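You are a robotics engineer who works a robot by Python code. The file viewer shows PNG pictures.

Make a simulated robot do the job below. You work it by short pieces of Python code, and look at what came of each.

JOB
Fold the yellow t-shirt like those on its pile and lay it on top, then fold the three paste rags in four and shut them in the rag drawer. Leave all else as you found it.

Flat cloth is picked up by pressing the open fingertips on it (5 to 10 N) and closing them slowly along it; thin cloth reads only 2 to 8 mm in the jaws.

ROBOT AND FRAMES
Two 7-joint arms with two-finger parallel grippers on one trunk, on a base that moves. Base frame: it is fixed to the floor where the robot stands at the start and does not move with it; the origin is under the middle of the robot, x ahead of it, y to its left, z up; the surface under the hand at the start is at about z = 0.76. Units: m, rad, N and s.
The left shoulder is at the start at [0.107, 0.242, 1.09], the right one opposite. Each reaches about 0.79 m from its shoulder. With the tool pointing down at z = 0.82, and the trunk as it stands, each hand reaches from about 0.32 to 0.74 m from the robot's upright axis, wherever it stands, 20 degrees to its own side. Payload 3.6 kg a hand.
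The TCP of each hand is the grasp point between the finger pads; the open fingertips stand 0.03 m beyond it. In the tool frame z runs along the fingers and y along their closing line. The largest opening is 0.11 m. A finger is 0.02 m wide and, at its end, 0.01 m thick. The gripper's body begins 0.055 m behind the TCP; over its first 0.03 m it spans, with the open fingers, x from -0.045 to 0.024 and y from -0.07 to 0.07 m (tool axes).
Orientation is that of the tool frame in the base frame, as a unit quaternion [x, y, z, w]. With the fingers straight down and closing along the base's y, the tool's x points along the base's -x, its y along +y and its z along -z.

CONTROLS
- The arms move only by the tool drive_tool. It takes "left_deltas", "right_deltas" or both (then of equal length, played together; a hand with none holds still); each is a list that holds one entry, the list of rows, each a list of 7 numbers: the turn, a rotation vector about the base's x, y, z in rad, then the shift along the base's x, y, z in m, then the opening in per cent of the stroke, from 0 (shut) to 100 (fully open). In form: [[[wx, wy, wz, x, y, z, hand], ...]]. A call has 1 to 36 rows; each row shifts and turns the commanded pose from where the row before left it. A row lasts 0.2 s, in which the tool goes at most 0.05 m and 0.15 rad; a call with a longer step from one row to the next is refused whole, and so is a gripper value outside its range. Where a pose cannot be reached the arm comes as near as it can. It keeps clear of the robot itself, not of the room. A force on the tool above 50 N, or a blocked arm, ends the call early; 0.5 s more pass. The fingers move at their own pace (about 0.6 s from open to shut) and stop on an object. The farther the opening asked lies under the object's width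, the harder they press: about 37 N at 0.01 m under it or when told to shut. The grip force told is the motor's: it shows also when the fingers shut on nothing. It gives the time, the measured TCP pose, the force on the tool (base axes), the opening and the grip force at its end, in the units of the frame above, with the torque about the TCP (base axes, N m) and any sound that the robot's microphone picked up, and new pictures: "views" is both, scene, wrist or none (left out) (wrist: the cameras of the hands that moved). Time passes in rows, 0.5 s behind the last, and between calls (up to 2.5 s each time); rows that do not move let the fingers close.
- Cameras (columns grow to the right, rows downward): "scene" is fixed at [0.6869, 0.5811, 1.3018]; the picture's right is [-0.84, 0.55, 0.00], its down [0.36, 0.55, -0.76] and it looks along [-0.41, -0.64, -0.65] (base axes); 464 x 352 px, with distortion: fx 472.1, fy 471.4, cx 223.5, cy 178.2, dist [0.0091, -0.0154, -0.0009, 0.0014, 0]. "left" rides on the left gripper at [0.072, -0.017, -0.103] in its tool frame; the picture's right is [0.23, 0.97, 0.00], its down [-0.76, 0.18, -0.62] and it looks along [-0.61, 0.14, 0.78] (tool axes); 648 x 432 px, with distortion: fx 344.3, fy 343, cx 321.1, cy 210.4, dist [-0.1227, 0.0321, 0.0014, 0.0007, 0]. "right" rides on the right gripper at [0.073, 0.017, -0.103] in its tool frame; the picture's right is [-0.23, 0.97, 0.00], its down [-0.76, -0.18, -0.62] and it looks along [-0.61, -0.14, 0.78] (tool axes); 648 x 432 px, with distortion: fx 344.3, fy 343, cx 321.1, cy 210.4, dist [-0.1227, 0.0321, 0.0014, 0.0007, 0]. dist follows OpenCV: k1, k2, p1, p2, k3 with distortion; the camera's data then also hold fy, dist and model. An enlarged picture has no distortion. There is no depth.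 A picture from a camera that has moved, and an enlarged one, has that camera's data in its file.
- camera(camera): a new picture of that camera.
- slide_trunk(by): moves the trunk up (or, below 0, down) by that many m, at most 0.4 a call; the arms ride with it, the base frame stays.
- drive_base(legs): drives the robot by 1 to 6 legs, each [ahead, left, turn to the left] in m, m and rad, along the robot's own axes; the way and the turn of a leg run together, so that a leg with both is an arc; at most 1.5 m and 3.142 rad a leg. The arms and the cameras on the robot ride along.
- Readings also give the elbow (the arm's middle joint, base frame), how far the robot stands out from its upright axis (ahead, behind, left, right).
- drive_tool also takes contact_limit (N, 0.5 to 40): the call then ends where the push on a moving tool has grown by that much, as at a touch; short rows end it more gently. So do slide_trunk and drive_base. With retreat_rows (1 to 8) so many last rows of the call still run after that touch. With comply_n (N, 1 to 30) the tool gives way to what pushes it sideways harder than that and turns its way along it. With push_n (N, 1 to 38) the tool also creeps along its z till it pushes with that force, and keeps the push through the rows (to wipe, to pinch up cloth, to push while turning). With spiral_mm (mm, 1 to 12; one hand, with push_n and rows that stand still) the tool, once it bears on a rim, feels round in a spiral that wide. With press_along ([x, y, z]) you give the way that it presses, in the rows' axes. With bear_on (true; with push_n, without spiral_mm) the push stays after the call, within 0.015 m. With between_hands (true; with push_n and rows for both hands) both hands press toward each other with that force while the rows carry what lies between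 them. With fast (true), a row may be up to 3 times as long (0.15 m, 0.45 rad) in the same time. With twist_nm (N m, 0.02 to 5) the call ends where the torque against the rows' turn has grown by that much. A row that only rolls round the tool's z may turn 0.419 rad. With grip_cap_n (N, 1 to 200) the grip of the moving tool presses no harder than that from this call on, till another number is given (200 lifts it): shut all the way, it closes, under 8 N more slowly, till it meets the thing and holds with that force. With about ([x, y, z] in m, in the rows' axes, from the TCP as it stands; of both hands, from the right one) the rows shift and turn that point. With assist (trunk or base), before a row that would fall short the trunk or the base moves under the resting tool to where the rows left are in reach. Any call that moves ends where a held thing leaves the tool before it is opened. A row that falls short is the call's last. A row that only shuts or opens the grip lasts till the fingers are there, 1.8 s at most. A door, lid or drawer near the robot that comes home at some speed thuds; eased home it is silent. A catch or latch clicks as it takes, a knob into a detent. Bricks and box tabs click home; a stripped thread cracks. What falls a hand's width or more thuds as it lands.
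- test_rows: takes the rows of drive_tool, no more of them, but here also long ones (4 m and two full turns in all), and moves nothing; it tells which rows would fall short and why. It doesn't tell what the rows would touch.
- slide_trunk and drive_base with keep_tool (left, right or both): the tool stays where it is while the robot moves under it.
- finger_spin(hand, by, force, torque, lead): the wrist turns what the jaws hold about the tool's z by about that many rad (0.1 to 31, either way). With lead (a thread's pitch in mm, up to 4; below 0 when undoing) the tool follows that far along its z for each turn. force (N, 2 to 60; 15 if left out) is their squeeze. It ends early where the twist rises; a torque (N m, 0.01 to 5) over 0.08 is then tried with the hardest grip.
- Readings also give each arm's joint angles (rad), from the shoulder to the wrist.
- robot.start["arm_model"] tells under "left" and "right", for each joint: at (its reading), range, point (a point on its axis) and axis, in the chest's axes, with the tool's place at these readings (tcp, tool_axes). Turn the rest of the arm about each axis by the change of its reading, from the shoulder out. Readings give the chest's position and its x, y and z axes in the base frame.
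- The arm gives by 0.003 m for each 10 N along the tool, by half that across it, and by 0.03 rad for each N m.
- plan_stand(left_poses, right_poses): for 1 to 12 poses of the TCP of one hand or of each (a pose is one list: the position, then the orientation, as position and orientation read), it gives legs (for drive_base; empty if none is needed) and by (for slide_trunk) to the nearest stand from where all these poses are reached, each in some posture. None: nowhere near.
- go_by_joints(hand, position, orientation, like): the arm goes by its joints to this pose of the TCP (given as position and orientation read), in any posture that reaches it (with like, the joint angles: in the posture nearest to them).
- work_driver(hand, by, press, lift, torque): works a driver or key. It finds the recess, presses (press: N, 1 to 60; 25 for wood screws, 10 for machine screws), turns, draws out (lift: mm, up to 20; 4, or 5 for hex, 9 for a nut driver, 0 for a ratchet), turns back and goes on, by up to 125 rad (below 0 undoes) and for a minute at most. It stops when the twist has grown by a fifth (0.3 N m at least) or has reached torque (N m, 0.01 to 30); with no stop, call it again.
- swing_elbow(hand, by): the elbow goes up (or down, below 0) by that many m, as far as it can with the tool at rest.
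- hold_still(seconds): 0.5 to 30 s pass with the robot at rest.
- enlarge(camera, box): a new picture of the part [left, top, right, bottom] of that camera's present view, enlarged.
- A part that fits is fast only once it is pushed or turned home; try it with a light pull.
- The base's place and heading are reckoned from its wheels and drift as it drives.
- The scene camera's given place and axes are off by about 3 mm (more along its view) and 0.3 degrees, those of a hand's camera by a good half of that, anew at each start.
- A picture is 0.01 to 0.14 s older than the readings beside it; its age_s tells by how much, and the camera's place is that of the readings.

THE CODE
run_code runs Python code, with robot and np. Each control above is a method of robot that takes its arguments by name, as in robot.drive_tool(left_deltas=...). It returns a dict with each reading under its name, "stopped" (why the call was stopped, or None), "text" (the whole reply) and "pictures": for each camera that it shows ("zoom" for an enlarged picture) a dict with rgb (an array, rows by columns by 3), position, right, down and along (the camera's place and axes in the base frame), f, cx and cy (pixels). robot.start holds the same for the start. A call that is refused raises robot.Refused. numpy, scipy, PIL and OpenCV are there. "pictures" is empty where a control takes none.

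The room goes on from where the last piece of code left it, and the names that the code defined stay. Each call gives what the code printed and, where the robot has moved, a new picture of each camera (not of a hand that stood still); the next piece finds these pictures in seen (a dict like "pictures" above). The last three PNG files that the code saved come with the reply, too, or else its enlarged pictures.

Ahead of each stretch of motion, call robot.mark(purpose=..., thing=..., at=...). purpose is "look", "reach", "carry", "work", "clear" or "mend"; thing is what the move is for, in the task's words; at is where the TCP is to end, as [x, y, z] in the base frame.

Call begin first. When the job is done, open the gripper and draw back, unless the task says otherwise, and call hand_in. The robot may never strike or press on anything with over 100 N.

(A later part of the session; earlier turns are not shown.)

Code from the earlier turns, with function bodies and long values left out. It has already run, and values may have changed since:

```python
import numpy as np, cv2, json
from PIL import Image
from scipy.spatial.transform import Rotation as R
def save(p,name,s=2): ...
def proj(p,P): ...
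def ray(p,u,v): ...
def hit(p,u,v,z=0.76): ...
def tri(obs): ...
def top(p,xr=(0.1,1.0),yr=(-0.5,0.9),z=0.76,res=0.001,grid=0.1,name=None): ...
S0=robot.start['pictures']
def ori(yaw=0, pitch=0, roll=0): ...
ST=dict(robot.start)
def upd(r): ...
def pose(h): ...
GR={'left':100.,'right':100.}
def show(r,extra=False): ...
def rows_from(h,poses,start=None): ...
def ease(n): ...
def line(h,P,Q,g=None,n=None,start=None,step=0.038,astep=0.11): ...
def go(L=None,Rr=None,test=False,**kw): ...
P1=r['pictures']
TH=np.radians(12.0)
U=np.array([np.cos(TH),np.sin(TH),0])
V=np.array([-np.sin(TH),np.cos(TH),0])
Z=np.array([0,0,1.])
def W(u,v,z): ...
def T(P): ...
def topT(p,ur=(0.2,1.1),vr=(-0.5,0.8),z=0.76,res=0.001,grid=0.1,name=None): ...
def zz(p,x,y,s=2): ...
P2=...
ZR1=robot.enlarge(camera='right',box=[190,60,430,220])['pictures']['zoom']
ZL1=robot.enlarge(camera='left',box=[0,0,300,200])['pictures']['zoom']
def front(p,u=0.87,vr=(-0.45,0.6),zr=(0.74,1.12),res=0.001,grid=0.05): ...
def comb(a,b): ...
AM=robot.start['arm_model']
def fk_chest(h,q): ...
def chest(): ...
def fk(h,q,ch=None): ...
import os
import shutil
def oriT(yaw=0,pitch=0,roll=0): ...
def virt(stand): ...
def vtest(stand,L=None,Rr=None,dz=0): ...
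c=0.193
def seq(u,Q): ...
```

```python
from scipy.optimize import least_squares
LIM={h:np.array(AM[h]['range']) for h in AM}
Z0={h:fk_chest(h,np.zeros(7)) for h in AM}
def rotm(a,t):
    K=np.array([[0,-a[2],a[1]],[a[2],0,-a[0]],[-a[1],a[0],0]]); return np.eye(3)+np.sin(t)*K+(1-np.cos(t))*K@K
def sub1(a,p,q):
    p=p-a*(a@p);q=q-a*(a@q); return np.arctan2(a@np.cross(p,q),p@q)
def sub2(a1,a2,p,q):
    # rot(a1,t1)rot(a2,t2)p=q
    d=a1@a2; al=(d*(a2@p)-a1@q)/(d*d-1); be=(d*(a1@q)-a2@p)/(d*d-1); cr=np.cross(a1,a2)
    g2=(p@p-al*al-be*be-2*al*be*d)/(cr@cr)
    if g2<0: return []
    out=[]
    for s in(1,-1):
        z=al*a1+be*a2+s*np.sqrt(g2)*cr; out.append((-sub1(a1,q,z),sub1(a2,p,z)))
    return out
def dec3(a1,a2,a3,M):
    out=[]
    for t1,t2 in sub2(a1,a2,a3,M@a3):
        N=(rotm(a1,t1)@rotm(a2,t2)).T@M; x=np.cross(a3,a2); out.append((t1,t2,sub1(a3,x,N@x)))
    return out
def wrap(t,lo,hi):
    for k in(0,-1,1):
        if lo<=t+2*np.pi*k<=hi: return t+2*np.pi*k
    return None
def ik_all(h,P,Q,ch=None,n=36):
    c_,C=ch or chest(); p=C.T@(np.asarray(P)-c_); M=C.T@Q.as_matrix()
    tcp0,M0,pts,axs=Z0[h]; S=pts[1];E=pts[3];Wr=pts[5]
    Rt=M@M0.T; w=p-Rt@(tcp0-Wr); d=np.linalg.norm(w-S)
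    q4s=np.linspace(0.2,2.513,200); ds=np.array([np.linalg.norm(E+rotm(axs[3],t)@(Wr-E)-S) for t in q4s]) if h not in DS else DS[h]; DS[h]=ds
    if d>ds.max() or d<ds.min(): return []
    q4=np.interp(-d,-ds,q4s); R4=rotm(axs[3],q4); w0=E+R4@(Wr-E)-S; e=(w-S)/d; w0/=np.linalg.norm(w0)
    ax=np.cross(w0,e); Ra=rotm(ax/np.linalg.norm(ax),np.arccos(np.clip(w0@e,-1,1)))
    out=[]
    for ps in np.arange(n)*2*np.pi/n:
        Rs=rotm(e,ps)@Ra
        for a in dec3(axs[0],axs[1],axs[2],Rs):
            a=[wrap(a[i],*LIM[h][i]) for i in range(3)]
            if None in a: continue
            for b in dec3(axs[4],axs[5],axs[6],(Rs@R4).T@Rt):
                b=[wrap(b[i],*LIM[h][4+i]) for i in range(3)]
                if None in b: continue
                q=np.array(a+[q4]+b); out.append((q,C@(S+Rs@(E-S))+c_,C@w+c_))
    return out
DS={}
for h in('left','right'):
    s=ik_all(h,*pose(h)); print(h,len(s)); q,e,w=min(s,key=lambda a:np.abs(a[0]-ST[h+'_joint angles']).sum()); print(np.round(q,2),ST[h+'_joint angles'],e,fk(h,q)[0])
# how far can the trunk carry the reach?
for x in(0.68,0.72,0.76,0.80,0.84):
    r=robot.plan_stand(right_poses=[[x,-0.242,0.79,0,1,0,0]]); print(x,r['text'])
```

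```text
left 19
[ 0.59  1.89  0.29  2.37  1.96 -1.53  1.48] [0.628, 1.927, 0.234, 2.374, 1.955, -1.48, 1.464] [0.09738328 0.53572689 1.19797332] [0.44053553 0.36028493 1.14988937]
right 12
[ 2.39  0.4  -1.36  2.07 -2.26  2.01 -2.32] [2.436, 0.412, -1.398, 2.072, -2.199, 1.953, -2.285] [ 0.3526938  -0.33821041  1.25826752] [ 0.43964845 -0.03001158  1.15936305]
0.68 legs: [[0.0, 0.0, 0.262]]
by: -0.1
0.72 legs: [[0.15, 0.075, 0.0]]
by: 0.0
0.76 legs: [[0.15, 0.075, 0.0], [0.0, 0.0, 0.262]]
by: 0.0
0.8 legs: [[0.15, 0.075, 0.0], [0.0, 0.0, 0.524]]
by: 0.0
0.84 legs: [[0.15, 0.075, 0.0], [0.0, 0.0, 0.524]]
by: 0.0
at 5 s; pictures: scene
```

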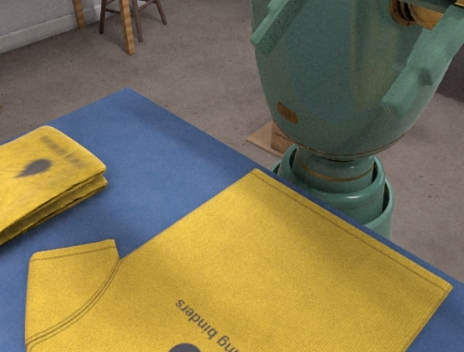

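```python
import re
def short(t):
    if 'every row' in t: return 'OK'
    return ' / '.join(re.sub(r'\(1 is at the shoulder\)|; with assist.*|; another posture.*|; the last pose.*|would fall short','',l) for l in t.split('\n'))
a_,b_=c-0.092,c+0.092
def near_seq(un,Q,mir=False):
    s=[(un,a_,0.95),(un,a_,0.79),(un,a_+0.12,0.92),(un,a_-0.01,0.80),(un,b_,0.86),(un,b_,0.79),(un,b_-0.12,0.92),(un,b_+0.01,0.80)]
    return [(W(u,-v if mir else v,z),Q,40) for u,v,z in s]
def far_seq(uf,Q):
    s=[(uf,a_,0.95),(uf,a_,0.79),(uf,a_+0.18,0.99),(uf,a_-0.01,0.80),(uf,b_,0.86),(uf,b_,0.79),(uf,b_-0.18,0.99),(uf,b_+0.01,0.80)]
    return [(W(u,v,z),Q,40) for u,v,z in s]
for hd in(30,40,50,60):
  for v0 in(0.05,0,-0.05,-0.1):
    print(hd,v0,'near:',short(vtest((0,-v0,-hd),None,near_seq(0.315,oriT(0,0),True))),'|| far:',short(vtest((0,v0,hd),None,far_seq(0.745,oriT(0,25)))))
```

```text
30 0.05 near: right hand : row 2, 3, 4 (row 2: the arm would meet the robot's body; short by 0.156 m and 0.0 rad || far: right hand : row 6, 8 (row 6: the arm is stretched; short by 0.03 m and 0.0 rad
30 0 near: OK || far: right hand : row 3, 4, 5, 6, 7, 8 (row 3: the arm is stretched; short by 0.054 m and 0.0 rad
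30 -0.05 near: OK || far: right hand : row 3, 4, 5, 6, 7, 8 (row 3: the arm is stretched; short by 0.128 m and 0.0 rad
30 -0.1 near: OK || far: right hand : row 3, 4, 5, 6, 7, 8 (row 3: the arm is stretched; short by 0.214 m and 0.0 rad; no clear posture reaches the last pose from here; it does with the base 0.1 m ahead and 0.0 to the left and the trunk moved by -0.15
40 0.05 near: right hand : row 2, 3, 4 (row 2: the arm would meet the robot's body; short by 0.148 m and 0.0 rad || far: OK
40 0 near: OK || far: OK
40 -0.05 near: OK || far: right hand : row 3, 5, 6, 7, 8 (row 3: the arm is stretched; short by 0.034 m and 0.0 rad
40 -0.1 near: OK || far: right hand : row 3, 4, 5, 6, 7, 8 (row 3: the arm is stretched; short by 0.105 m and 0.0 rad
50 0.05 near: right hand : row 1, 2, 3, 4, 5 (row 1: joint 2 at its end ; short by 0.038 m and 0.105 rad || far: OK
50 0 near: OK || far: OK
50 -0.05 near: OK || far: OK
50 -0.1 near: right hand : row 5 (row 5: joint 7 at its end ; short by 0.006 m and 0.0 rad || far: right hand : row 3, 5, 6, 8 (row 3: the arm is stretched; short by 0.022 m and 0.0 rad
60 0.05 near: right hand : row 1, 2, 3, 4, 5, 7, 8 (row 1: joint 2 at its end ; short by 0.091 m and 0.227 rad || far: OK
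60 0 near: right hand : row 1, 2, 3, 4, 5 (row 1: joint 2 at its end ; short by 0.049 m and 0.14 rad || far: OK
60 -0.05 near: right hand : row 1, 2, 4, 5, 6, 8 (row 1: joint 2 at its end ; short by 0.009 m and 0.035 rad || far: OK
60 -0.1 near: right hand : row 3, 5, 6, 7, 8 (row 3: joint 7 at its end ; short by 0.029 m and 0.017 rad || far: OK
at 5 s; pictures: scene
```

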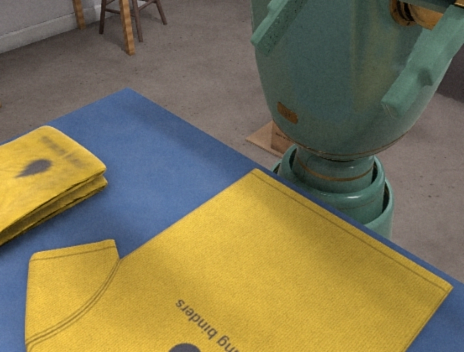

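```python
CH0=(np.array([0.0878,0,1.0946]),np.array([[0.9701,0,-0.2428],[0,1,0],[0.2428,0,0.9701]]).T)
def chest_at(stand,dz=0):
    Rz=R.from_euler('z',TH+np.radians(stand[2])).as_matrix()
    return Rz@CH0[0]+W(stand[0],stand[1],dz),Rz@CH0[1]
def margin(h,q): return np.minimum(q-LIM[h][:,0],LIM[h][:,1]-q).min()
def best(h,P,Q,ch):
    s=ik_all(h,P,Q,ch,72); out={}
    for q,e,w in s:
        key=('N' if q[1]<np.pi/2 else 'F')+('+' if q[5]>0 else '-')
        if e[2]<w[2]-0.05: continue
        m=margin(h,q)
        if key not in out or m>out[key][0]: out[key]=(round(m,2),np.round(q,2),T(e))
    return out
ch=chest_at((0,0,46))
for P,Q,g in near_seq(0.315,oriT(0,-5))[1:]:
    print(T(P)); 
    for k,v in sorted(best('left',P,Q,ch).items()): print('   ',k,v)
for P,Q,g in far_seq(0.745,oriT(0,20))[1:]:
    print(T(P)); 
    for k,v in sorted(best('right',P,Q,ch).items()): print('   ',k,v)
```

```text
[0.315 0.101 0.79 ]
    N+ (np.float64(0.08), array([ 1.31, -0.32, -1.58,  1.56, -2.75,  2.19, -2.85]), array([0.1658, 0.3367, 0.9516]))
    N- (np.float64(0.08), array([ 1.25, -0.32, -1.53,  1.56,  1.93, -2.29,  1.86]), array([0.1601, 0.3304, 0.9374]))
[0.315 0.221 0.92 ]
    N+ (np.float64(0.29), array([ 2.2 , -0.08, -1.85,  1.74, -1.59,  1.51, -2.71]), array([0.1382, 0.4167, 1.1992]))
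    N- (np.float64(0.37), array([ 1.89, -0.03, -1.57,  1.74,  2.35, -1.96,  1.61]), array([0.1434, 0.4409, 1.1118]))
[0.315 0.091 0.8  ]
    N+ (np.float64(0.05), array([ 1.32, -0.35, -1.56,  1.56, -2.76,  2.23, -2.85]), array([0.1702, 0.3288, 0.955 ]))
    N- (np.float64(0.05), array([ 1.25, -0.36, -1.52,  1.56,  1.96, -2.32,  1.91]), array([0.1646, 0.3224, 0.9408]))
[0.315 0.285 0.86 ]
    N+ (np.float64(0.21), array([ 2.19, -0.02, -2.09,  1.72, -1.52,  1.29, -2.79]), array([0.128 , 0.4352, 1.1899]))
    N- (np.float64(0.52), array([ 1.7 ,  0.11, -1.58,  1.72,  2.18, -1.99,  1.47]), array([0.1115, 0.473 , 1.0535]))
[0.315 0.285 0.79 ]
    N+ (np.float64(0.29), array([ 2.07, -0.09, -2.21,  1.67, -1.55,  1.13, -2.72]), array([0.1475, 0.4268, 1.1519]))
    N- (np.float64(0.51), array([ 1.49,  0.11, -1.57,  1.67,  1.97, -1.99,  1.41]), array([0.1029, 0.462 , 0.991 ]))
[0.315 0.165 0.92 ]
    N+ (np.float64(0.23), array([ 1.82, -0.17, -1.51,  1.71, -2.17,  2.05, -2.75]), array([0.1697, 0.4044, 1.0935]))
    N- (np.float64(0.23), array([ 1.82, -0.17, -1.51,  1.71,  2.35, -2.05,  1.77]), array([0.1697, 0.4044, 1.0935]))
[0.315 0.295 0.8  ]
    N+ (np.float64(0.25), array([ 2.11, -0.07, -2.22,  1.67, -1.52,  1.13, -2.75]), array([0.1424, 0.4301, 1.1616]))
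    N- (np.float64(0.53), array([ 1.59,  0.13, -1.64,  1.67,  2.  , -1.9 ,  1.36]), array([0.1038, 0.4713, 1.0172]))
[0.745 0.101 0.79 ]
    F+ (np.float64(0.2), array([-0.95,  2.31,  0.49,  1.45, -1.81,  0.88, -1.93]), array([ 0.5561, -0.0898,  1.1476]))
    F- (np.float64(0.2), array([-0.95,  2.31,  0.49,  1.45,  1.79, -0.88,  1.67]), array([ 0.5561, -0.0898,  1.1476]))
    N+ (np.float64(0.58), array([ 1.76,  1.05, -1.89,  1.45, -2.28,  1.3 , -2.15]), array([ 0.5571, -0.1401,  1.0713]))
    N- (np.float64(1.06), array([ 1.05,  0.96, -0.81,  1.45,  1.38, -1.76,  1.68]), array([ 0.5314, -0.1475,  0.9685]))
[0.745 0.281 0.99 ]
    N+ (np.float64(0.49), array([ 2.13,  0.43, -2.06,  0.8 , -1.93,  1.64, -2.51]), array([0.5228, 0.0379, 1.1677]))
    N- (np.float64(0.76), array([ 1.92,  0.47, -1.48,  0.8 ,  1.85, -1.92,  1.73]), array([0.5325, 0.0362, 1.1225]))
[0.745 0.091 0.8  ]
    F+ (np.float64(0.26), array([-0.89,  2.3 ,  0.45,  1.48, -1.8 ,  0.87, -1.94]), array([ 0.554 , -0.0987,  1.1573]))
    F- (np.float64(0.26), array([-0.89,  2.3 ,  0.45,  1.48,  1.8 , -0.87,  1.65]), array([ 0.554 , -0.0987,  1.1573]))
    N+ (np.float64(0.59), array([ 1.81,  1.08, -1.93,  1.48, -2.27,  1.31, -2.16]), array([ 0.5557, -0.1503,  1.0792]))
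    N- (np.float64(1.03), array([ 1.45,  1.1 , -1.41,  1.48,  1.52, -1.52,  1.71]), array([ 0.5484, -0.1609,  1.0338]))
[0.745 0.285 0.86 ]
    N+ (np.float64(0.64), array([ 1.83,  0.46, -1.84,  0.8 , -2.14,  1.48, -2.36]), array([0.5323, 0.0404, 1.0854]))
    N- (np.float64(0.77), array([ 1.79,  0.47, -1.74,  0.8 ,  1.8 , -1.53,  1.65]), array([0.5329, 0.0387, 1.0778]))
[0.745 0.285 0.79 ]
    N+ (np.float64(0.64), array([ 1.72,  0.39, -1.92,  0.67, -2.02,  1.3 , -2.31]), array([0.5211, 0.0572, 1.0502]))
    N- (np.float64(0.64), array([ 1.72,  0.39, -1.92,  0.67,  1.85, -1.3 ,  1.56]), array([0.5211, 0.0572, 1.0502]))
[0.745 0.105 0.99 ]
    F+ (np.float64(0.43), array([-0.7 ,  2.14,  0.9 ,  1.49, -2.05,  1.61, -2.41]), array([ 0.5412, -0.1486,  1.1848]))
    F- (np.float64(0.43), array([-0.7 ,  2.14,  0.9 ,  1.49,  2.05, -1.61,  1.7 ]), array([ 0.5412, -0.1486,  1.1848]))
    N+ (np.float64(0.52), array([ 2.25,  1.06, -1.94,  1.49, -2.24,  1.78, -2.48]), array([ 0.5486, -0.1526,  1.1543]))
    N- (np.float64(0.9), array([ 2.01,  1.08, -1.6 ,  1.49,  1.96, -1.94,  1.82]), array([ 0.5538, -0.1516,  1.1231]))
[0.745 0.295 0.8  ]
    N+ (np.float64(0.57), array([ 1.67,  0.36, -1.72,  0.61, -2.2 ,  1.4 , -2.39]), array([0.5149, 0.0657, 1.0415]))
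    N- (np.float64(0.57), array([ 1.35,  0.18, -0.37,  0.61,  0.68, -1.73,  1.39]), array([0.4818, 0.084 , 0.9767]))
at 5 s; pictures: none, as the robot has not moved
```

```python
from scipy.interpolate import CubicSpline, PchipInterpolator
from scipy.spatial.transform import Slerp
def path(h,wps,n=None,step=0.04,astep=0.115,start=None,g0=None,tt=None,es=True):
    # smooth path through waypoints (P,Q,g); returns rows' poses
    p,q=start if start is not None else pose(h); g0=GR[h] if g0 is None else g0
    Ps=np.array([p]+[np.asarray(w[0],float) for w in wps]); Qs=[q]+[w[1] for w in wps]; Gs=[g0]+[w[2] for w in wps]
    d=[max(np.linalg.norm(Ps[i+1]-Ps[i])/step,(Qs[i+1]*Qs[i].inv()).magnitude()/astep,0.3) for i in range(len(wps))]
    t=np.r_[0,np.cumsum(d)] if tt is None else np.array(tt,float)
    if n is None: n=int(np.ceil(np.sum(d)*(1.08 if len(wps)>1 else 1)))
    t=t/t[-1]; s=ease(n) if es else np.arange(1,n+1)/n
    f=PchipInterpolator(t,Ps) if len(wps)>1 else (lambda x:Ps[0]+np.outer(x,Ps[1]-Ps[0]))
    sl=Slerp(t,R.concatenate(Qs)); s=np.clip(s,0,1)
    return [(P,Q,float(g)) for P,Q,g in zip(f(s),sl(s),np.interp(s,t,Gs))]
def chk(h,ps):
    r=np.array(rows_from(h,ps)); return len(r),np.linalg.norm(r[:,3:6],axis=1).max().round(3),np.linalg.norm(r[:,:3],axis=1).max().round(3)
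for yaw,pit,P in[(0,0,W(0.13,-0.55,0.80)),(-15,0,W(0.13,-0.55,0.80)),(-20,0,W(0.15,-0.55,0.85)),(-30,0,W(0.15,-0.55,0.85))]:
  for rl in(0,15):
    Rr=path('right',[(W(0.33,-0.42,1.0),oriT(-10,15),100),(P,oriT(yaw,pit,rl),100)])
    print(yaw,rl,chk('right',Rr),short(robot.test_rows(right_deltas=[rows_from('right',Rr)])['text']))
```

```text
0 0 (18, np.float64(0.043), np.float64(0.061)) right hand : row 11, 12, 13, 14, 15, 16, 17, 18 (row 11: joint 7 at its end ; short by 0.039 m and 0.035 rad
0 15 (18, np.float64(0.043), np.float64(0.061)) right hand : row 11, 12, 13, 14, 15, 16, 17, 18 (row 11: joint 7 at its end ; short by 0.039 m and 0.052 rad
-15 0 (18, np.float64(0.043), np.float64(0.061)) right hand : row 11, 12, 13, 14, 15, 16, 17 (row 11: joint 7 at its end ; short by 0.029 m and 0.035 rad
-15 15 (18, np.float64(0.043), np.float64(0.061)) right hand : row 11, 12, 13, 14, 15, 16 (row 11: joint 7 at its end ; short by 0.031 m and 0.035 rad
-20 0 (17, np.float64(0.043), np.float64(0.06)) right hand : row 11, 12, 13, 14, 15, 16, 17 (row 11: joint 7 at its end ; short by 0.028 m and 0.035 rad
-20 15 (17, np.float64(0.043), np.float64(0.065)) right hand : row 11, 12, 13, 14, 15, 16 (row 11: joint 7 at its end ; short by 0.031 m and 0.052 rad
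-30 0 (17, np.float64(0.043), np.float64(0.072)) OK
-30 15 (17, np.float64(0.043), np.float64(0.079)) right hand : row 13, 14, 15, 16, 17 (row 13: joint 7 at its end ; short by 0.006 m and 0.017 rad
at 5 s; pictures: scene
```

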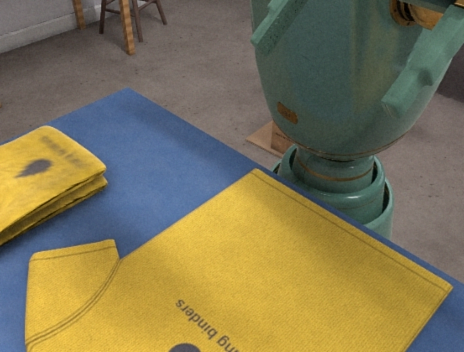

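```python
Pl=W(0.15,-0.56,0.93);Ql=oriT(62,3)
s=[a for a in ik_all('right',Pl,Ql,None,36) if a[0][5]<0 and a[0][1]<1.57]
for q,e,w in s: print(np.round(q,2),round(margin('right',q),2),T(e))
def jpath(h,q1):
    q0=np.array(ST[h+'_joint angles'])
    for t in np.linspace(0,1,9):
        p,M,pts,_=fk(h,q0+(q1-q0)*t); print(T(p),'z',np.round(T(M[:,2]),2),'elbow',T(pts[3]),'wr',T(pts[5]))
```

```text
[ 1.49  0.11  1.29  2.2  -0.22 -2.84 -2.26] 0.02 [ 0.3286 -0.3793  1.0002]
[ 1.64  0.07  1.37  2.2  -0.64 -2.43 -2.61] 0.31 [ 0.3421 -0.3714  1.0415]
[ 1.79  0.05  1.45  2.2  -0.89 -2.16 -2.79] 0.21 [ 0.3483 -0.3654  1.0847]
[ 1.94  0.03  1.53  2.2  -1.09 -1.92 -2.91] 0.1 [ 0.3473 -0.3615  1.1287]
[ 2.09  0.03  1.62  2.2  -1.26 -1.7  -2.98] 0.02 [ 0.3388 -0.3599  1.172 ]
[ 2.67  0.16  1.93  2.2  -1.93 -0.97 -2.96] 0.04 [ 0.24   -0.3756  1.3135]
[ 2.81  0.21  1.99  2.2  -2.15 -0.82 -2.85] 0.15 [ 0.2028 -0.3845  1.3355]
[ 2.95  0.28  2.05  2.2  -2.42 -0.71 -2.67] 0.01 [ 0.1626 -0.395   1.3506]
[-0.98  1.04  1.48  2.2   2.45 -2.31 -0.33] 0.18 [-0.1272 -0.5099  1.042 ]
[-0.69  1.01  1.33  2.2   2.62 -2.63 -0.09] 0.23 [-0.1117 -0.5093  1.0006]
at 5 s; pictures: none, as the robot has not moved
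```

```python
CAMT={}
for h in('left','right'):
    p,q=pose(h); cam=P2[h]; CAMT[h]={k:q.inv().apply(cam[k]-(p if k=='position' else 0)) for k in('position','right','down','along')}
def camat(h,P,Q):
    d={k:P2[h][k] for k in('f','fy','cx','cy','dist')}
    for k in CAMT[h]: d[k]=Q.apply(CAMT[h][k])+(np.asarray(P) if k=='position' else 0)
    return d
tg={'base front':W(0.3,0,0.15),'base left':W(0,0.3,0.15),'drawerL':W(0.27,0.2,0.68),'drawerR':W(0.27,-0.18,0.68),'floor':W(0.45,0,0)}
for P,Q in[(W(0.15,0.56,0.98),oriT(-65,5)),(W(0.17,0.56,0.95),oriT(-70,8)),(W(0.2,0.55,0.98),oriT(-80,8)),(W(0.12,0.58,0.92),oriT(-60,8))]:
    L=path('left',[(W(0.33,0.50,1.08),oriT(-25,25),100),(P,Q,100)])
    cm=camat('left',P,Q)
    print(chk('left',L),short(robot.test_rows(left_deltas=[rows_from('left',L)])['text']),T(cm['position']),{k:np.round(proj(cm,v)).tolist() for k,v in tg.items()})
    for q,e,w in ik_all('left',P,Q,None,24):
        if q[5]<0: print('    ',np.round(q,2),round(margin('left',q),2),T(e))
```

```text
(16, np.float64(0.042), np.float64(0.126)) left hand : row 13, 14, 15, 16 (row 13: joint 2, 5 at its end ; short by 0.015 m and 0.052 rad [0.1011 0.6264 1.0761] {'base front': [255.0, 151.0], 'base left': [216.0, 11.0], 'drawerL': [250.0, 236.0], 'drawerR': [173.0, 318.0], 'floor': [297.0, 149.0]}
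     [ 1.89  0.86  1.28  2.02 -0.93 -2.3  -2.99] 0.01 [0.3844 0.4258 1.1119]
     [ 1.56  0.91  1.39  2.02 -0.4  -2.82 -2.61] 0.04 [0.3701 0.4383 1.0529]
(17, np.float64(0.041), np.float64(0.125)) left hand : row 15, 16, 17 (row 15: joint 2, 5 at its end ; short by 0.021 m and 0.07 rad [0.1254 0.635  1.0417] {'base front': [267.0, 142.0], 'base left': [213.0, 0.0], 'drawerL': [259.0, 235.0], 'drawerR': [192.0, 316.0], 'floor': [310.0, 137.0]}
     [-1.07  0.48  1.78  2.    2.72 -2.62 -0.57] 0.08 [-0.0607  0.4339  1.0294]
     [ 1.76  0.83  1.43  2.   -0.82 -2.37 -2.98] 0.03 [0.3917 0.4186 1.0838]
(18, np.float64(0.042), np.float64(0.13)) OK [0.1691 0.6316 1.0717] {'base front': [291.0, 138.0], 'base left': [219.0, 8.0], 'drawerL': [284.0, 220.0], 'drawerR': [236.0, 312.0], 'floor': [334.0, 128.0]}
     [ 1.7   0.76  1.33  2.01 -0.64 -2.65 -2.89] 0.11 [0.4056 0.4007 1.0739]
(16, np.float64(0.043), np.float64(0.109)) OK [0.063  0.6461 1.0117] {'base front': [244.0, 149.0], 'base left': [211.0, 3.0], 'drawerL': [236.0, 257.0], 'drawerR': [151.0, 323.0], 'floor': [286.0, 148.0]}
     [-1.01  0.37  1.75  1.92  2.58 -2.57 -0.66] 0.14 [-0.0802  0.4055  1.0091]
     [ 0.37  2.53 -1.98  1.92 -2.67 -0.87 -2.71] 0.04 [0.1553 0.4196 1.3269]
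     [ 0.13  2.44 -2.    1.92 -2.3  -0.98 -2.97] 0.04 [0.2127 0.4273 1.3125]
     [ 1.7   0.99  1.56  1.92 -0.81 -2.27 -2.95] 0.06 [0.3536 0.4555 1.0742]
     [ 1.33  0.98  1.71  1.92 -0.31 -2.74 -2.58] 0.12 [0.3389 0.4563 1.0163]
at 5 s; pictures: scene
```

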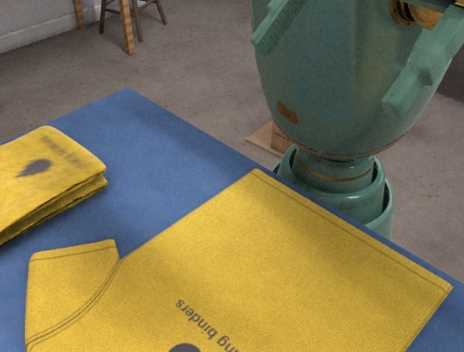

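```python
for P,Q in[(W(0.22,0.52,0.98),oriT(-65,0)),(W(0.22,0.55,0.98),oriT(-60,0)),(W(0.21,0.55,0.96),oriT(-70,0)),(W(0.2,0.55,0.96),oriT(-55,0)),(W(0.2,0.55,0.96),oriT(-55,-8))]:
    L=path('left',[(W(0.35,0.46,1.08),oriT(-25,25),100),(P,Q,100)])
    cm=camat('left',P,Q)
    print(chk('left',L),short(robot.test_rows(left_deltas=[rows_from('left',L)])['text']),T(cm['position']),{k:np.round(proj(cm,v)).tolist() for k,v in tg.items()})
    for q,e,w in ik_all('left',P,Q,None,24):
        if margin('left',q)>0.05: print('    ',np.round(q,2),round(margin('left',q),2),T(e))
```

```text
(15, np.float64(0.042), np.float64(0.13)) OK [0.1748 0.5785 1.0828] {'base front': [238.0, 158.0], 'base left': [195.0, 11.0], 'drawerL': [220.0, 228.0], 'drawerR': [143.0, 329.0], 'floor': [282.0, 159.0]}
     [ 2.86  0.32  1.43  2.21 -2.1  -1.01 -2.95] 0.05 [0.3168 0.3077 1.3413]
     [ 2.86  0.32  1.43  2.21  0.51  1.01 -0.35] 0.1 [0.3168 0.3077 1.3413]
     [ 2.63  0.36  1.37  2.21  0.65  1.23 -0.61] 0.3 [0.3681 0.3076 1.2994]
     [ 2.39  0.41  1.33  2.21  0.71  1.5  -0.83] 0.3 [0.4074 0.313  1.2463]
     [ 2.15  0.46  1.3   2.21  0.7   1.79 -1.04] 0.3 [0.432  0.3235 1.1857]
     [ 1.91  0.53  1.28  2.21  0.63  2.13 -1.28] 0.3 [0.4402 0.3384 1.1216]
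     [ 1.65  0.59  1.28  2.21 -0.66 -2.56 -2.7 ] 0.3 [0.4315 0.3568 1.0585]
     [ 1.65  0.59  1.28  2.21  0.42  2.56 -1.62] 0.3 [0.4315 0.3568 1.0585]
(15, np.float64(0.04), np.float64(0.124)) OK [0.1698 0.6043 1.0828] {'base front': [219.0, 157.0], 'base left': [186.0, 9.0], 'drawerL': [194.0, 231.0], 'drawerR': [111.0, 324.0], 'floor': [264.0, 161.0]}
     [ 2.04  2.51 -1.3   2.09  2.76 -2.69 -0.12] 0.06 [-0.0278  0.4655  1.0466]
     [ 2.04  2.51 -1.3   2.09 -2.66  2.69  0.74] 0.06 [-0.0278  0.4655  1.0466]
     [ 2.8   0.41  1.4   2.09 -2.   -1.11 -2.87] 0.13 [0.3311 0.3299 1.3217]
     [ 2.8   0.41  1.4   2.09  0.53  1.11 -0.33] 0.17 [0.3311 0.3299 1.3217]
     [ 2.56  0.45  1.36  2.09  0.66  1.34 -0.57] 0.41 [0.3768 0.3315 1.2772]
     [ 2.32  0.5   1.32  2.09  0.71  1.61 -0.78] 0.42 [0.4098 0.3379 1.223 ]
     [ 2.08  0.56  1.3   2.09 -1.21 -1.91 -2.9 ] 0.1 [0.4279 0.3487 1.1627]
     [ 2.08  0.56  1.3   2.09  0.7   1.91 -0.99] 0.42 [0.4279 0.3487 1.1627]
     [ 1.82  0.61  1.3   2.09 -0.9  -2.26 -2.75] 0.25 [0.4298 0.363  1.1006]
     [ 1.82  0.61  1.3   2.09  0.61  2.26 -1.24] 0.42 [0.4298 0.363  1.1006]
     [ 1.56  0.67  1.31  2.09 -0.4  -2.76 -2.39] 0.1 [0.4155 0.38   1.0408]
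     [ 1.56  0.67  1.31  2.09  0.34  2.76 -1.65] 0.1 [0.4155 0.38   1.0408]
(16, np.float64(0.04), np.float64(0.128)) OK [0.17   0.6122 1.0628] {'base front': [249.0, 175.0], 'base left': [196.0, 36.0], 'drawerL': [233.0, 256.0], 'drawerR': [167.0, 352.0], 'floor': [293.0, 171.0]}
     [ 2.75  0.47  1.41  2.12  0.64  1.1  -0.61] 0.22 [0.3404 0.3442 1.3063]
     [ 2.5   0.51  1.38  2.12  0.74  1.35 -0.83] 0.4 [0.3836 0.3454 1.2587]
     [ 2.25  0.55  1.36  2.12  0.78  1.62 -1.03] 0.4 [0.4133 0.3506 1.2019]
     [ 2.    0.6   1.36  2.12  0.76  1.93 -1.23] 0.4 [0.4276 0.3593 1.1398]
     [ 1.73  0.64  1.37  2.12 -0.81 -2.3  -2.94] 0.07 [0.4253 0.3709 1.0766]
     [ 1.73  0.64  1.37  2.12  0.66  2.3  -1.47] 0.4 [0.4253 0.3709 1.0766]
(14, np.float64(0.041), np.float64(0.124)) OK [0.1453 0.5998 1.0628] {'base front': [209.0, 156.0], 'base left': [187.0, 3.0], 'drawerL': [183.0, 238.0], 'drawerR': [87.0, 324.0], 'floor': [253.0, 162.0]}
     [ 2.74  0.48  1.38  2.12 -1.89 -1.11 -2.93] 0.07 [0.3397 0.3487 1.3042]
     [ 2.74  0.48  1.38  2.12  0.65  1.11 -0.39] 0.22 [0.3397 0.3487 1.3042]
     [ 2.5   0.53  1.35  2.12  0.75  1.36 -0.61] 0.39 [0.3822 0.3515 1.2558]
     [ 2.24  0.58  1.35  2.12  0.78  1.64 -0.81] 0.39 [0.4109 0.3577 1.1985]
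     [ 1.98  0.62  1.35  2.12 -1.11 -1.95 -2.88] 0.12 [0.4239 0.3671 1.1361]
     [ 1.98  0.62  1.35  2.12  0.75  1.95 -1.01] 0.39 [0.4239 0.3671 1.1361]
     [ 1.71  0.67  1.37  2.12 -0.78 -2.32 -2.69] 0.31 [0.4203 0.3788 1.0728]
     [ 1.71  0.67  1.37  2.12  0.65  2.32 -1.26] 0.39 [0.4203 0.3788 1.0728]
(15, np.float64(0.04), np.float64(0.126)) OK [0.1539 0.5875 1.0718] {'base front': [201.0, 199.0], 'base left': [183.0, 52.0], 'drawerL': [174.0, 276.0], 'drawerR': [69.0, 372.0], 'floor': [245.0, 205.0]}
     [ 2.79  0.4   1.44  2.2  -2.01 -0.85 -2.95] 0.06 [0.3338 0.3282 1.3204]
     [ 2.79  0.4   1.44  2.2   0.69  0.85 -0.25] 0.18 [0.3338 0.3282 1.3204]
     [ 2.54  0.44  1.4   2.2   0.83  1.09 -0.49] 0.31 [0.3811 0.3275 1.2744]
     [ 2.3   0.48  1.38  2.2   0.9   1.37 -0.68] 0.31 [0.4154 0.3313 1.218 ]
     [ 2.05  0.52  1.36  2.2   0.9   1.67 -0.86] 0.31 [0.4342 0.3392 1.1551]
     [ 1.79  0.57  1.36  2.2  -0.97 -2.   -2.86] 0.14 [0.4363 0.3507 1.0901]
     [ 1.79  0.57  1.36  2.2   0.85  2.   -1.04] 0.31 [0.4363 0.3507 1.0901]
     [ 1.52  0.61  1.38  2.2  -0.63 -2.39 -2.62] 0.31 [0.4216 0.3652 1.0274]
     [ 1.52  0.61  1.38  2.2   0.71  2.39 -1.28] 0.31 [0.4216 0.3652 1.0274]
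at 5 s; pictures: scene
```

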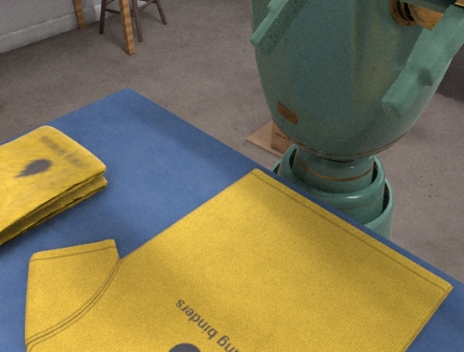

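```python
P,Q=W(0.21,0.54,0.98),oriT(-65,0)
L=path('left',[(W(0.35,0.46,1.08),oriT(-25,25),100),(P,Q,100)])
t=go(L,None,test=True)
if 'every row is in reach' in t['text']:
    robot.mark(purpose='look',thing='room under the table and the rag drawer',at=P.tolist())
    r=go(L,None,views='both'); P3=r['pictures']
    save(np.rot90(P3['left']['rgb'],2),'a.png',2)
```

```text
every row is in reach
t=8.2 stop=None
 left p=[0.0924, 0.5723, 0.9799] q=[0.447, 0.895, 0.0, -0.001] F=[0.1, 0.0, 0.2] open=0.1100 g=0.2 j=[1.99, 2.56, -1.28, 2.14, 2.72, -2.6, -0.29]
 right p=[0.4393, -0.0299, 1.1598] q=[-0.097, 0.935, 0.033, 0.339] F=[1.1, 0.8, 0.5] open=0.1100 g=0.0 j=[2.44, 0.41, -1.4, 2.07, -2.2, 1.96, -2.29]
 base=[0.0003, -0.0008, -0.001] chest=[0.0876, 0.0001, 1.0942] trunk=[-0.208, 0.555]
 | left joints allow a turn about the tool's z of: [2.793, -3.316]
at 8 s; pictures: scene, left, a.png
```

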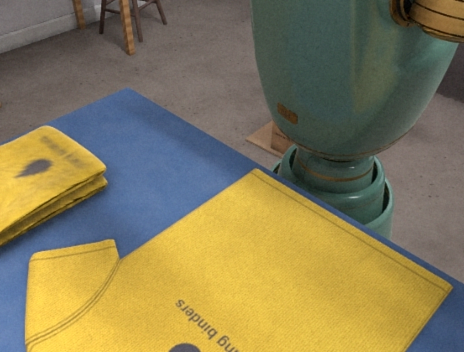

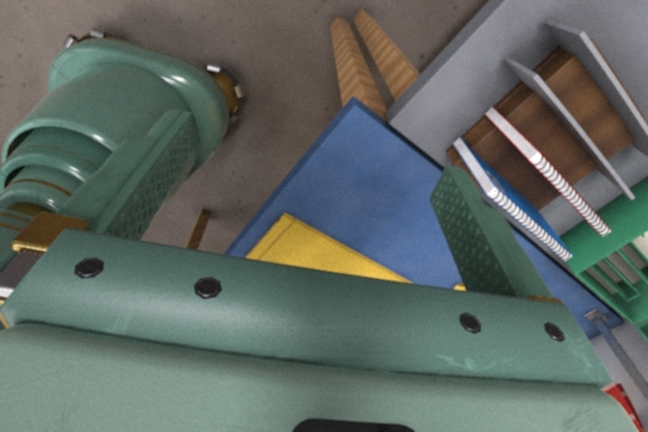

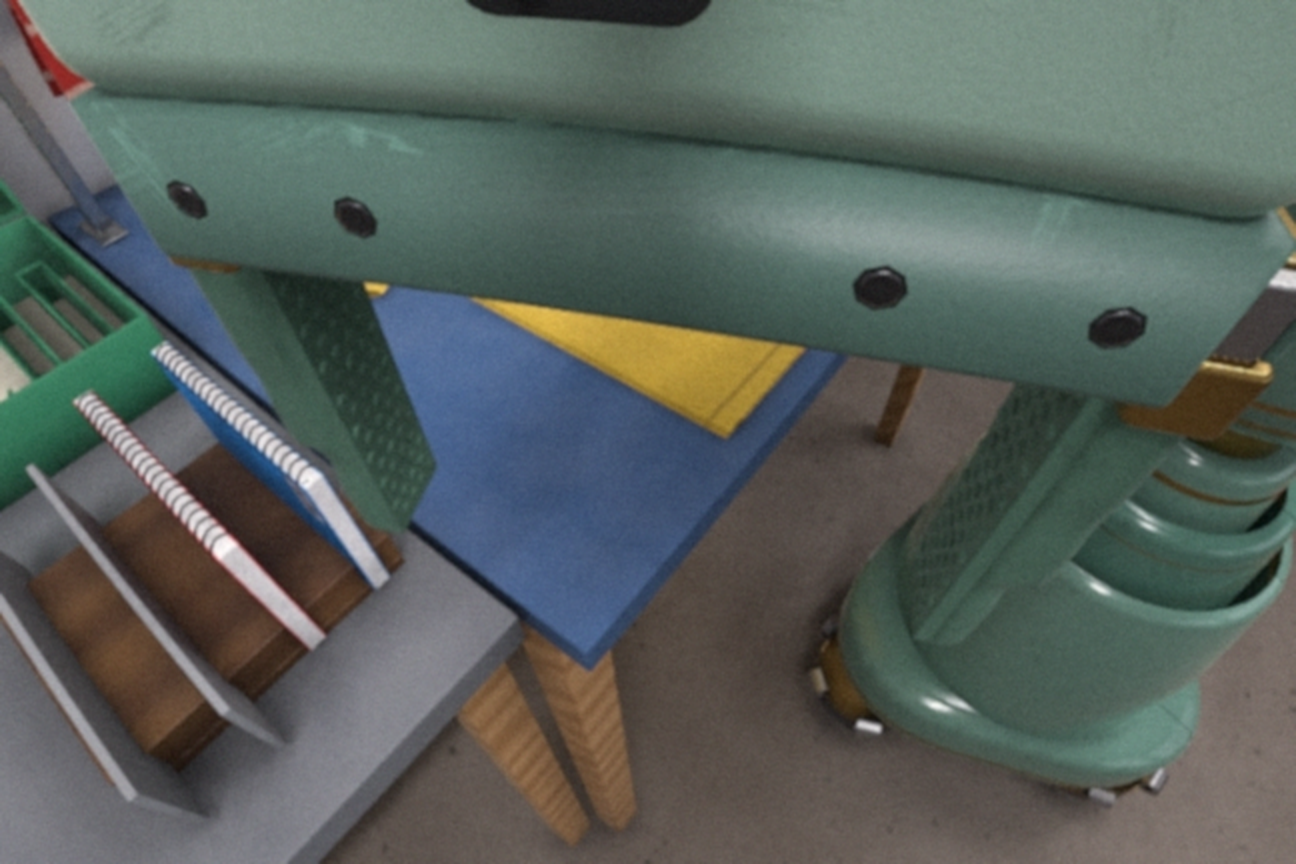

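```python
p=P3['left']
for n,u,v,z in[('legL foot',337,18,0),('legR foot',205,209,0),('wheel FL',240,95,0.06),('wheel RL',80,38,0.06),('base edge',228,125,0.12),('table corner',353,99,0.76),('hem corner',286,213,0.765)]:
    print(n,T(hit(p,u,v,z)))
topT(p,ur=(-0.5,0.7),vr=(-0.7,0.7),z=0.1,res=0.0015,name='a.png')
zh=robot.enlarge(camera='left',box=[230,185,350,265])['pictures']['zoom']; save(zh,'b.png',1.5)
```

```text
legL foot [0.2959 0.5067 0.    ]
legR foot [ 0.318  -0.3608  0.    ]
wheel FL [0.1926 0.1639 0.06  ]
wheel RL [-0.278  0.036  0.06 ]
base edge [0.2095 0.0859 0.12  ]
table corner [0.262  0.5253 0.76  ]
hem corner [0.2897 0.3722 0.765 ]
at 8 s; pictures: a.png, b.png
```

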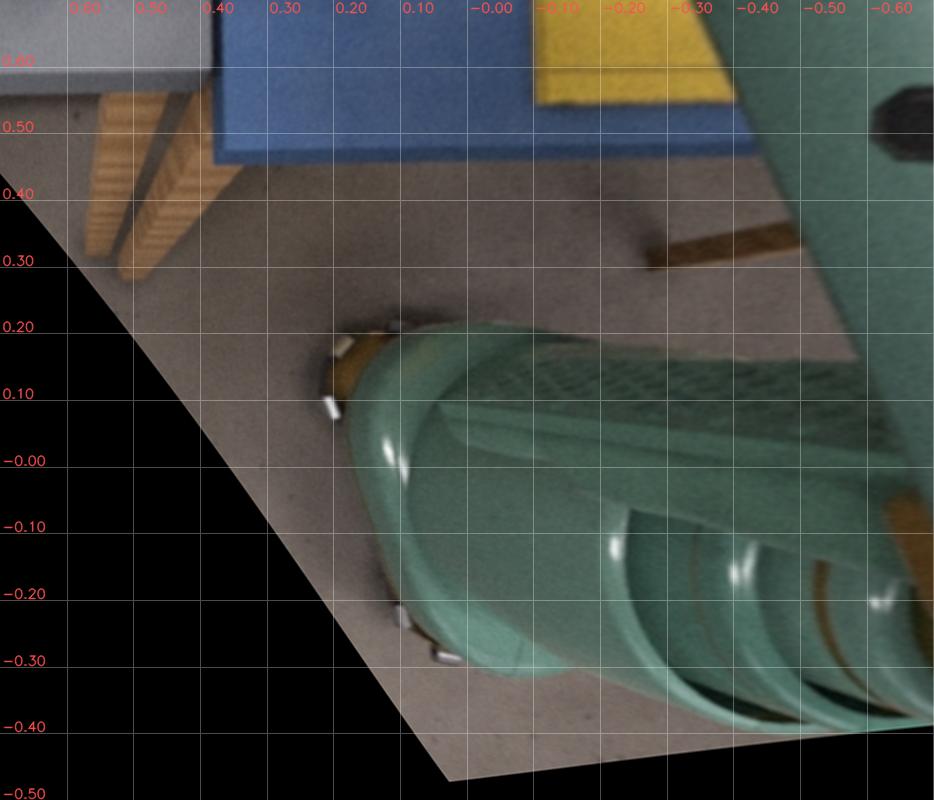

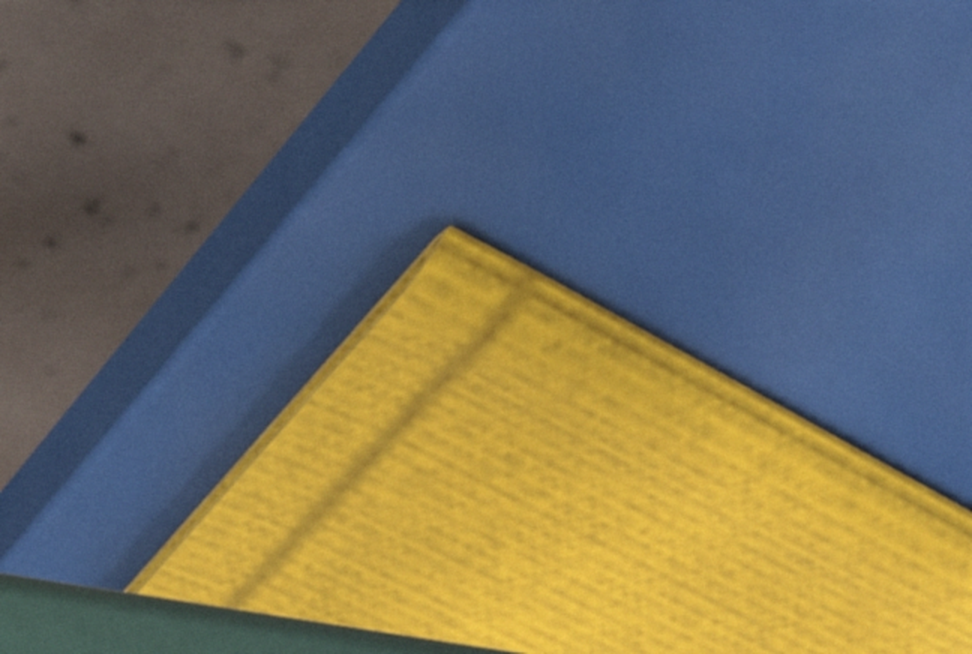

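```python
Pm=np.array([0.42,0.26,0.98]);Qm=ori(-30,0)
s=[a for a in ik_all('left',Pm,Qm,None,48) if a[0][5]<0 and a[0][1]<1.57 and a[0][4]>0]
for q,e,w in s: print(np.round(q,2),round(margin('left',q),2),np.round(e,3))
qb=max(s,key=lambda a:margin('left',a[0]))[0]
jpath('left',qb)
```

```text
[ 1.49  0.98 -0.88  2.2   2.81 -2.69  1.79] 0.05 [0.294 0.489 1.045]
[ 1.67  1.04 -1.1   2.2   2.64 -2.42  1.56] 0.22 [0.285 0.498 1.076]
[ 1.89  1.08 -1.36  2.2   2.54 -2.21  1.4 ] 0.31 [0.277 0.504 1.108]
[ 2.13  1.09 -1.64  2.2   2.49 -2.03  1.27] 0.31 [0.269 0.505 1.14 ]
[ 2.36  1.07 -1.91  2.2   2.45 -1.86  1.15] 0.31 [0.261 0.502 1.172]
[ 2.56  1.02 -2.15  2.2   2.43 -1.71  1.04] 0.31 [0.253 0.494 1.203]
[ 2.72  0.95 -2.35  2.2   2.43 -1.56  0.94] 0.21 [0.246 0.483 1.233]
[ 2.84  0.86 -2.51  2.2   2.45 -1.42  0.83] 0.05 [0.24  0.467 1.262]
[0.2086 0.5408 0.9806] z [-0.  0. -1.] elbow [-0.0427  0.4555  1.0551] wr [0.2088 0.5404 1.1706]
[0.2703 0.5236 0.9878] z [ 0.01  0.02 -1.  ] elbow [0.0042 0.4881 1.0645] wr [0.2686 0.5203 1.1778]
[0.3271 0.4946 0.9931] z [ 0.02  0.03 -1.  ] elbow [0.0564 0.5115 1.0739] wr [0.3236 0.4896 1.183 ]
[0.3767 0.4551 0.9961] z [ 0.03  0.03 -1.  ] elbow [0.1121 0.5246 1.0828] wr [0.3719 0.4493 1.1859]
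[0.4173 0.4066 0.9968] z [ 0.03  0.03 -1.  ] elbow [0.1694 0.5272 1.0907] wr [0.4116 0.401  1.1866]
[0.4473 0.3513 0.9953] z [ 0.03  0.02 -1.  ] elbow [0.2264 0.5191 1.0974] wr [0.4416 0.3466 1.1852]
[0.4656 0.2912 0.9918] z [ 0.03  0.02 -1.  ] elbow [0.281  0.5005 1.1025] wr [0.4608 0.288  1.1817]
[0.4716 0.229  0.9866] z [ 0.02  0.01 -1.  ] elbow [0.3314 0.4722 1.106 ] wr [0.4686 0.2274 1.1765]
[0.4649 0.167  0.9801] z [ 0.  0. -1.] elbow [0.3758 0.4351 1.1076] wr [0.4649 0.1669 1.1701]
at 8 s; pictures: none, as the robot has not moved
```

```python
robot.mark(purpose='reach',thing='yellow t-shirt, hem',at=Pm.tolist())
r=upd(robot.go_by_joints(hand='left',position=Pm.tolist(),orientation=Qm.as_quat().tolist(),like=qb.tolist())); show(r)
if r['stopped'] is None:
    robot.mark(purpose='reach',thing='yellow t-shirt',at=W(0.13,0.47,0.98).tolist())
    r=upd(robot.drive_base(legs=[[0,0,float(np.radians(59))]])); show(r)
```

```text
t=11.1 stop=None
 left p=[0.421, 0.2597, 0.9794] q=[0.26, 0.966, 0.0, 0.0] F=[0.3, -0.1, 0.0] open=0.1100 g=0.0 j=[1.91, 1.08, -1.39, 2.2, 2.53, -2.19, 1.39]
 right p=[0.4397, -0.0299, 1.1595] q=[-0.097, 0.936, 0.033, 0.338] F=[1.0, 0.6, 0.5] open=0.1100 g=0.0 j=[2.44, 0.41, -1.4, 2.07, -2.2, 1.95, -2.28]
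 base=[0.0003, -0.0008, -0.001] chest=[0.0876, 0.0001, 1.095] trunk=[-0.208, 0.555]
t=13.9 stop=None
 left p=[0.0035, 0.4948, 0.9796] q=[-0.24, 0.971, 0.0, 0.001] F=[0.0, 0.1, 0.1] open=0.1100 g=0.1 j=[1.91, 1.09, -1.39, 2.2, 2.53, -2.19, 1.38]
 right p=[0.2591, 0.3568, 1.1597] q=[-0.538, 0.772, 0.192, 0.28] F=[-0.3, 1.4, 0.7] open=0.1100 g=0.0 j=[2.44, 0.41, -1.4, 2.07, -2.2, 1.95, -2.28]
 base=[0.0008, -0.0006, 1.007] chest=[0.0462, 0.0744, 1.095] trunk=[-0.208, 0.555]
at 14 s; pictures: scene, right, left
```

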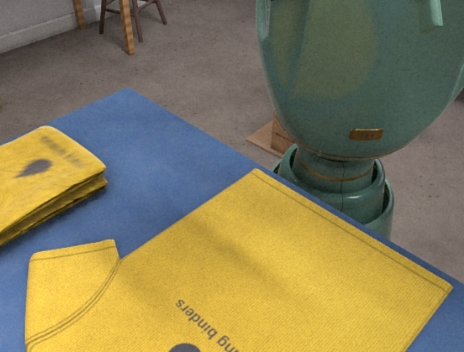

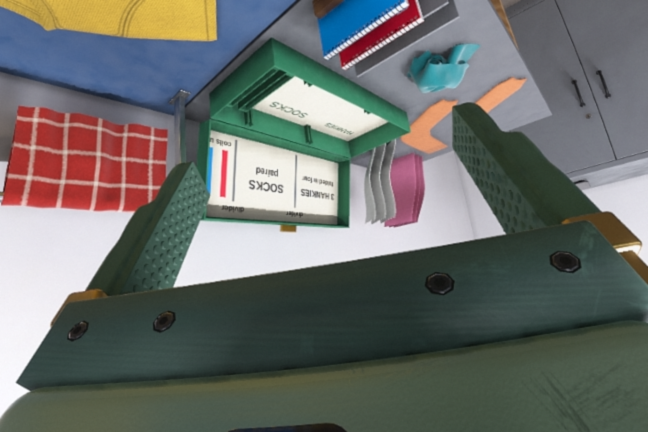

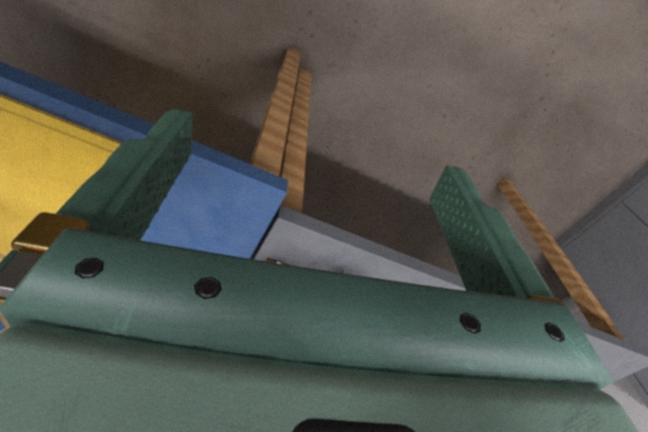

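```python
P4=dict(seen)
print(T(hit(P4['left'],287,192,0.76)),T(hit(P4['right'],216,40,0.768)))
c=0.193; a_,b_=c-0.097,c+0.097
QN=oriT(0,-5);QF=oriT(0,20)
def tipoff(Q): # TCP such that the lowest fingertip edge is at the origin
    z=Q.apply([0,0,1]);x=Q.apply([1,0,0]); k=-np.sign(x[2]) if abs(x[2])>0.02 else 0
    return -(0.03*z+0.01*k*x)
def NP(v,h,u=0.31,Q=None): Q=QN if Q is None else Q; return W(u,v,0.762+h)+tipoff(Q)
def FP(v,h,u=0.738,Q=None): Q=QF if Q is None else Q; return W(u,v,0.762+h)+tipoff(Q)
Ls=[(NP(v,h),QN,40) for v,h in[(b_,0.08),(b_,0),(b_-0.13,0.14),(b_+0.015,0.005),(b_,0.1),(a_,0.08),(a_,0),(a_+0.13,0.14),(a_-0.015,0.005),(a_,0.1)]]
Rs=[(FP(v,h),QF,40) for v,h in[(b_,0.08),(b_,0),(b_-0.19,0.2),(b_+0.015,0.005),(b_,0.1),(a_,0.08),(a_,0),(a_+0.19,0.2),(a_-0.015,0.005),(a_,0.1)]]
t=go(Ls,Rs,test=True)
for rl in(15,25):
    Q=oriT(0,20,-rl); s=ik_all('right',FP(b_+0.015,0.008,Q=Q),Q); print(rl,len(s),s[0][0][3] if s else None)
```

```text
[0.2628 0.5247 0.76  ] [0.663  0.4752 0.768 ]
every row is in reach
15 0 None
25 0 None
at 14 s; pictures: scene
```

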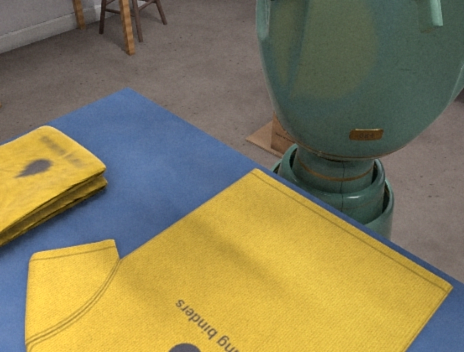

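```python
def both(wl,wr,n=None,**kw):
    nl=len(path('left',wl,**kw)); nr=len(path('right',wr,**kw)); n=n or max(nl,nr)
    return path('left',wl,n=n,**kw),path('right',wr,n=n,**kw)
L,Rr=both([(NP(b_,0.06),QN,45)],[(W(0.60,0.27,1.05),oriT(20,25),70),(FP(b_,0.06),QF,45)])
print(chk('left',L),chk('right',Rr))
t=go(L,Rr,test=True)
if 'every row is in reach' in t['text']:
    robot.mark(purpose='reach',thing='yellow t-shirt, left fold line at hem and shoulder',at=FP(b_,0.0).tolist())
    r=go(L,Rr,views='both'); P5=r['pictures']
    a=topT(P5['left'],ur=(0.24,0.5),vr=(0.15,0.45),z=0.768,res=0.0005,grid=0.02)
    b=topT(P5['right'],ur=(0.66,0.92),vr=(0.15,0.45),z=0.768,res=0.0005,grid=0.02)
    Image.fromarray(np.hstack([a,b])).save('a.png')
```

```text
(15, np.float64(0.025), np.float64(0.024)) (15, np.float64(0.042), np.float64(0.106))
every row is in reach
t=18.4 stop=None
 left p=[0.2354, 0.3462, 0.8539] q=[-0.103, 0.994, -0.004, -0.043] F=[-0.1, -0.2, 0.0] open=0.0493 g=0.0 j=[1.65, 0.16, -1.55, 1.78, 2.16, -2.04, 1.51]
 right p=[0.6608, 0.4357, 0.8544] q=[-0.103, 0.98, 0.016, 0.172] F=[-0.5, 0.1, -0.2] open=0.0486 g=0.1 j=[1.77, 0.46, -1.7, 0.83, -2.29, 1.55, -2.37]
 base=[0.0008, -0.0006, 1.005] chest=[0.0469, 0.0743, 1.0952] trunk=[-0.208, 0.555]
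 | left joints allow a turn about the tool's z of: [4.887, -2.443]
 | right joints allow a turn about the tool's z of: [5.585, -0.698]
at 18 s; pictures: scene, right, left, a.png
```

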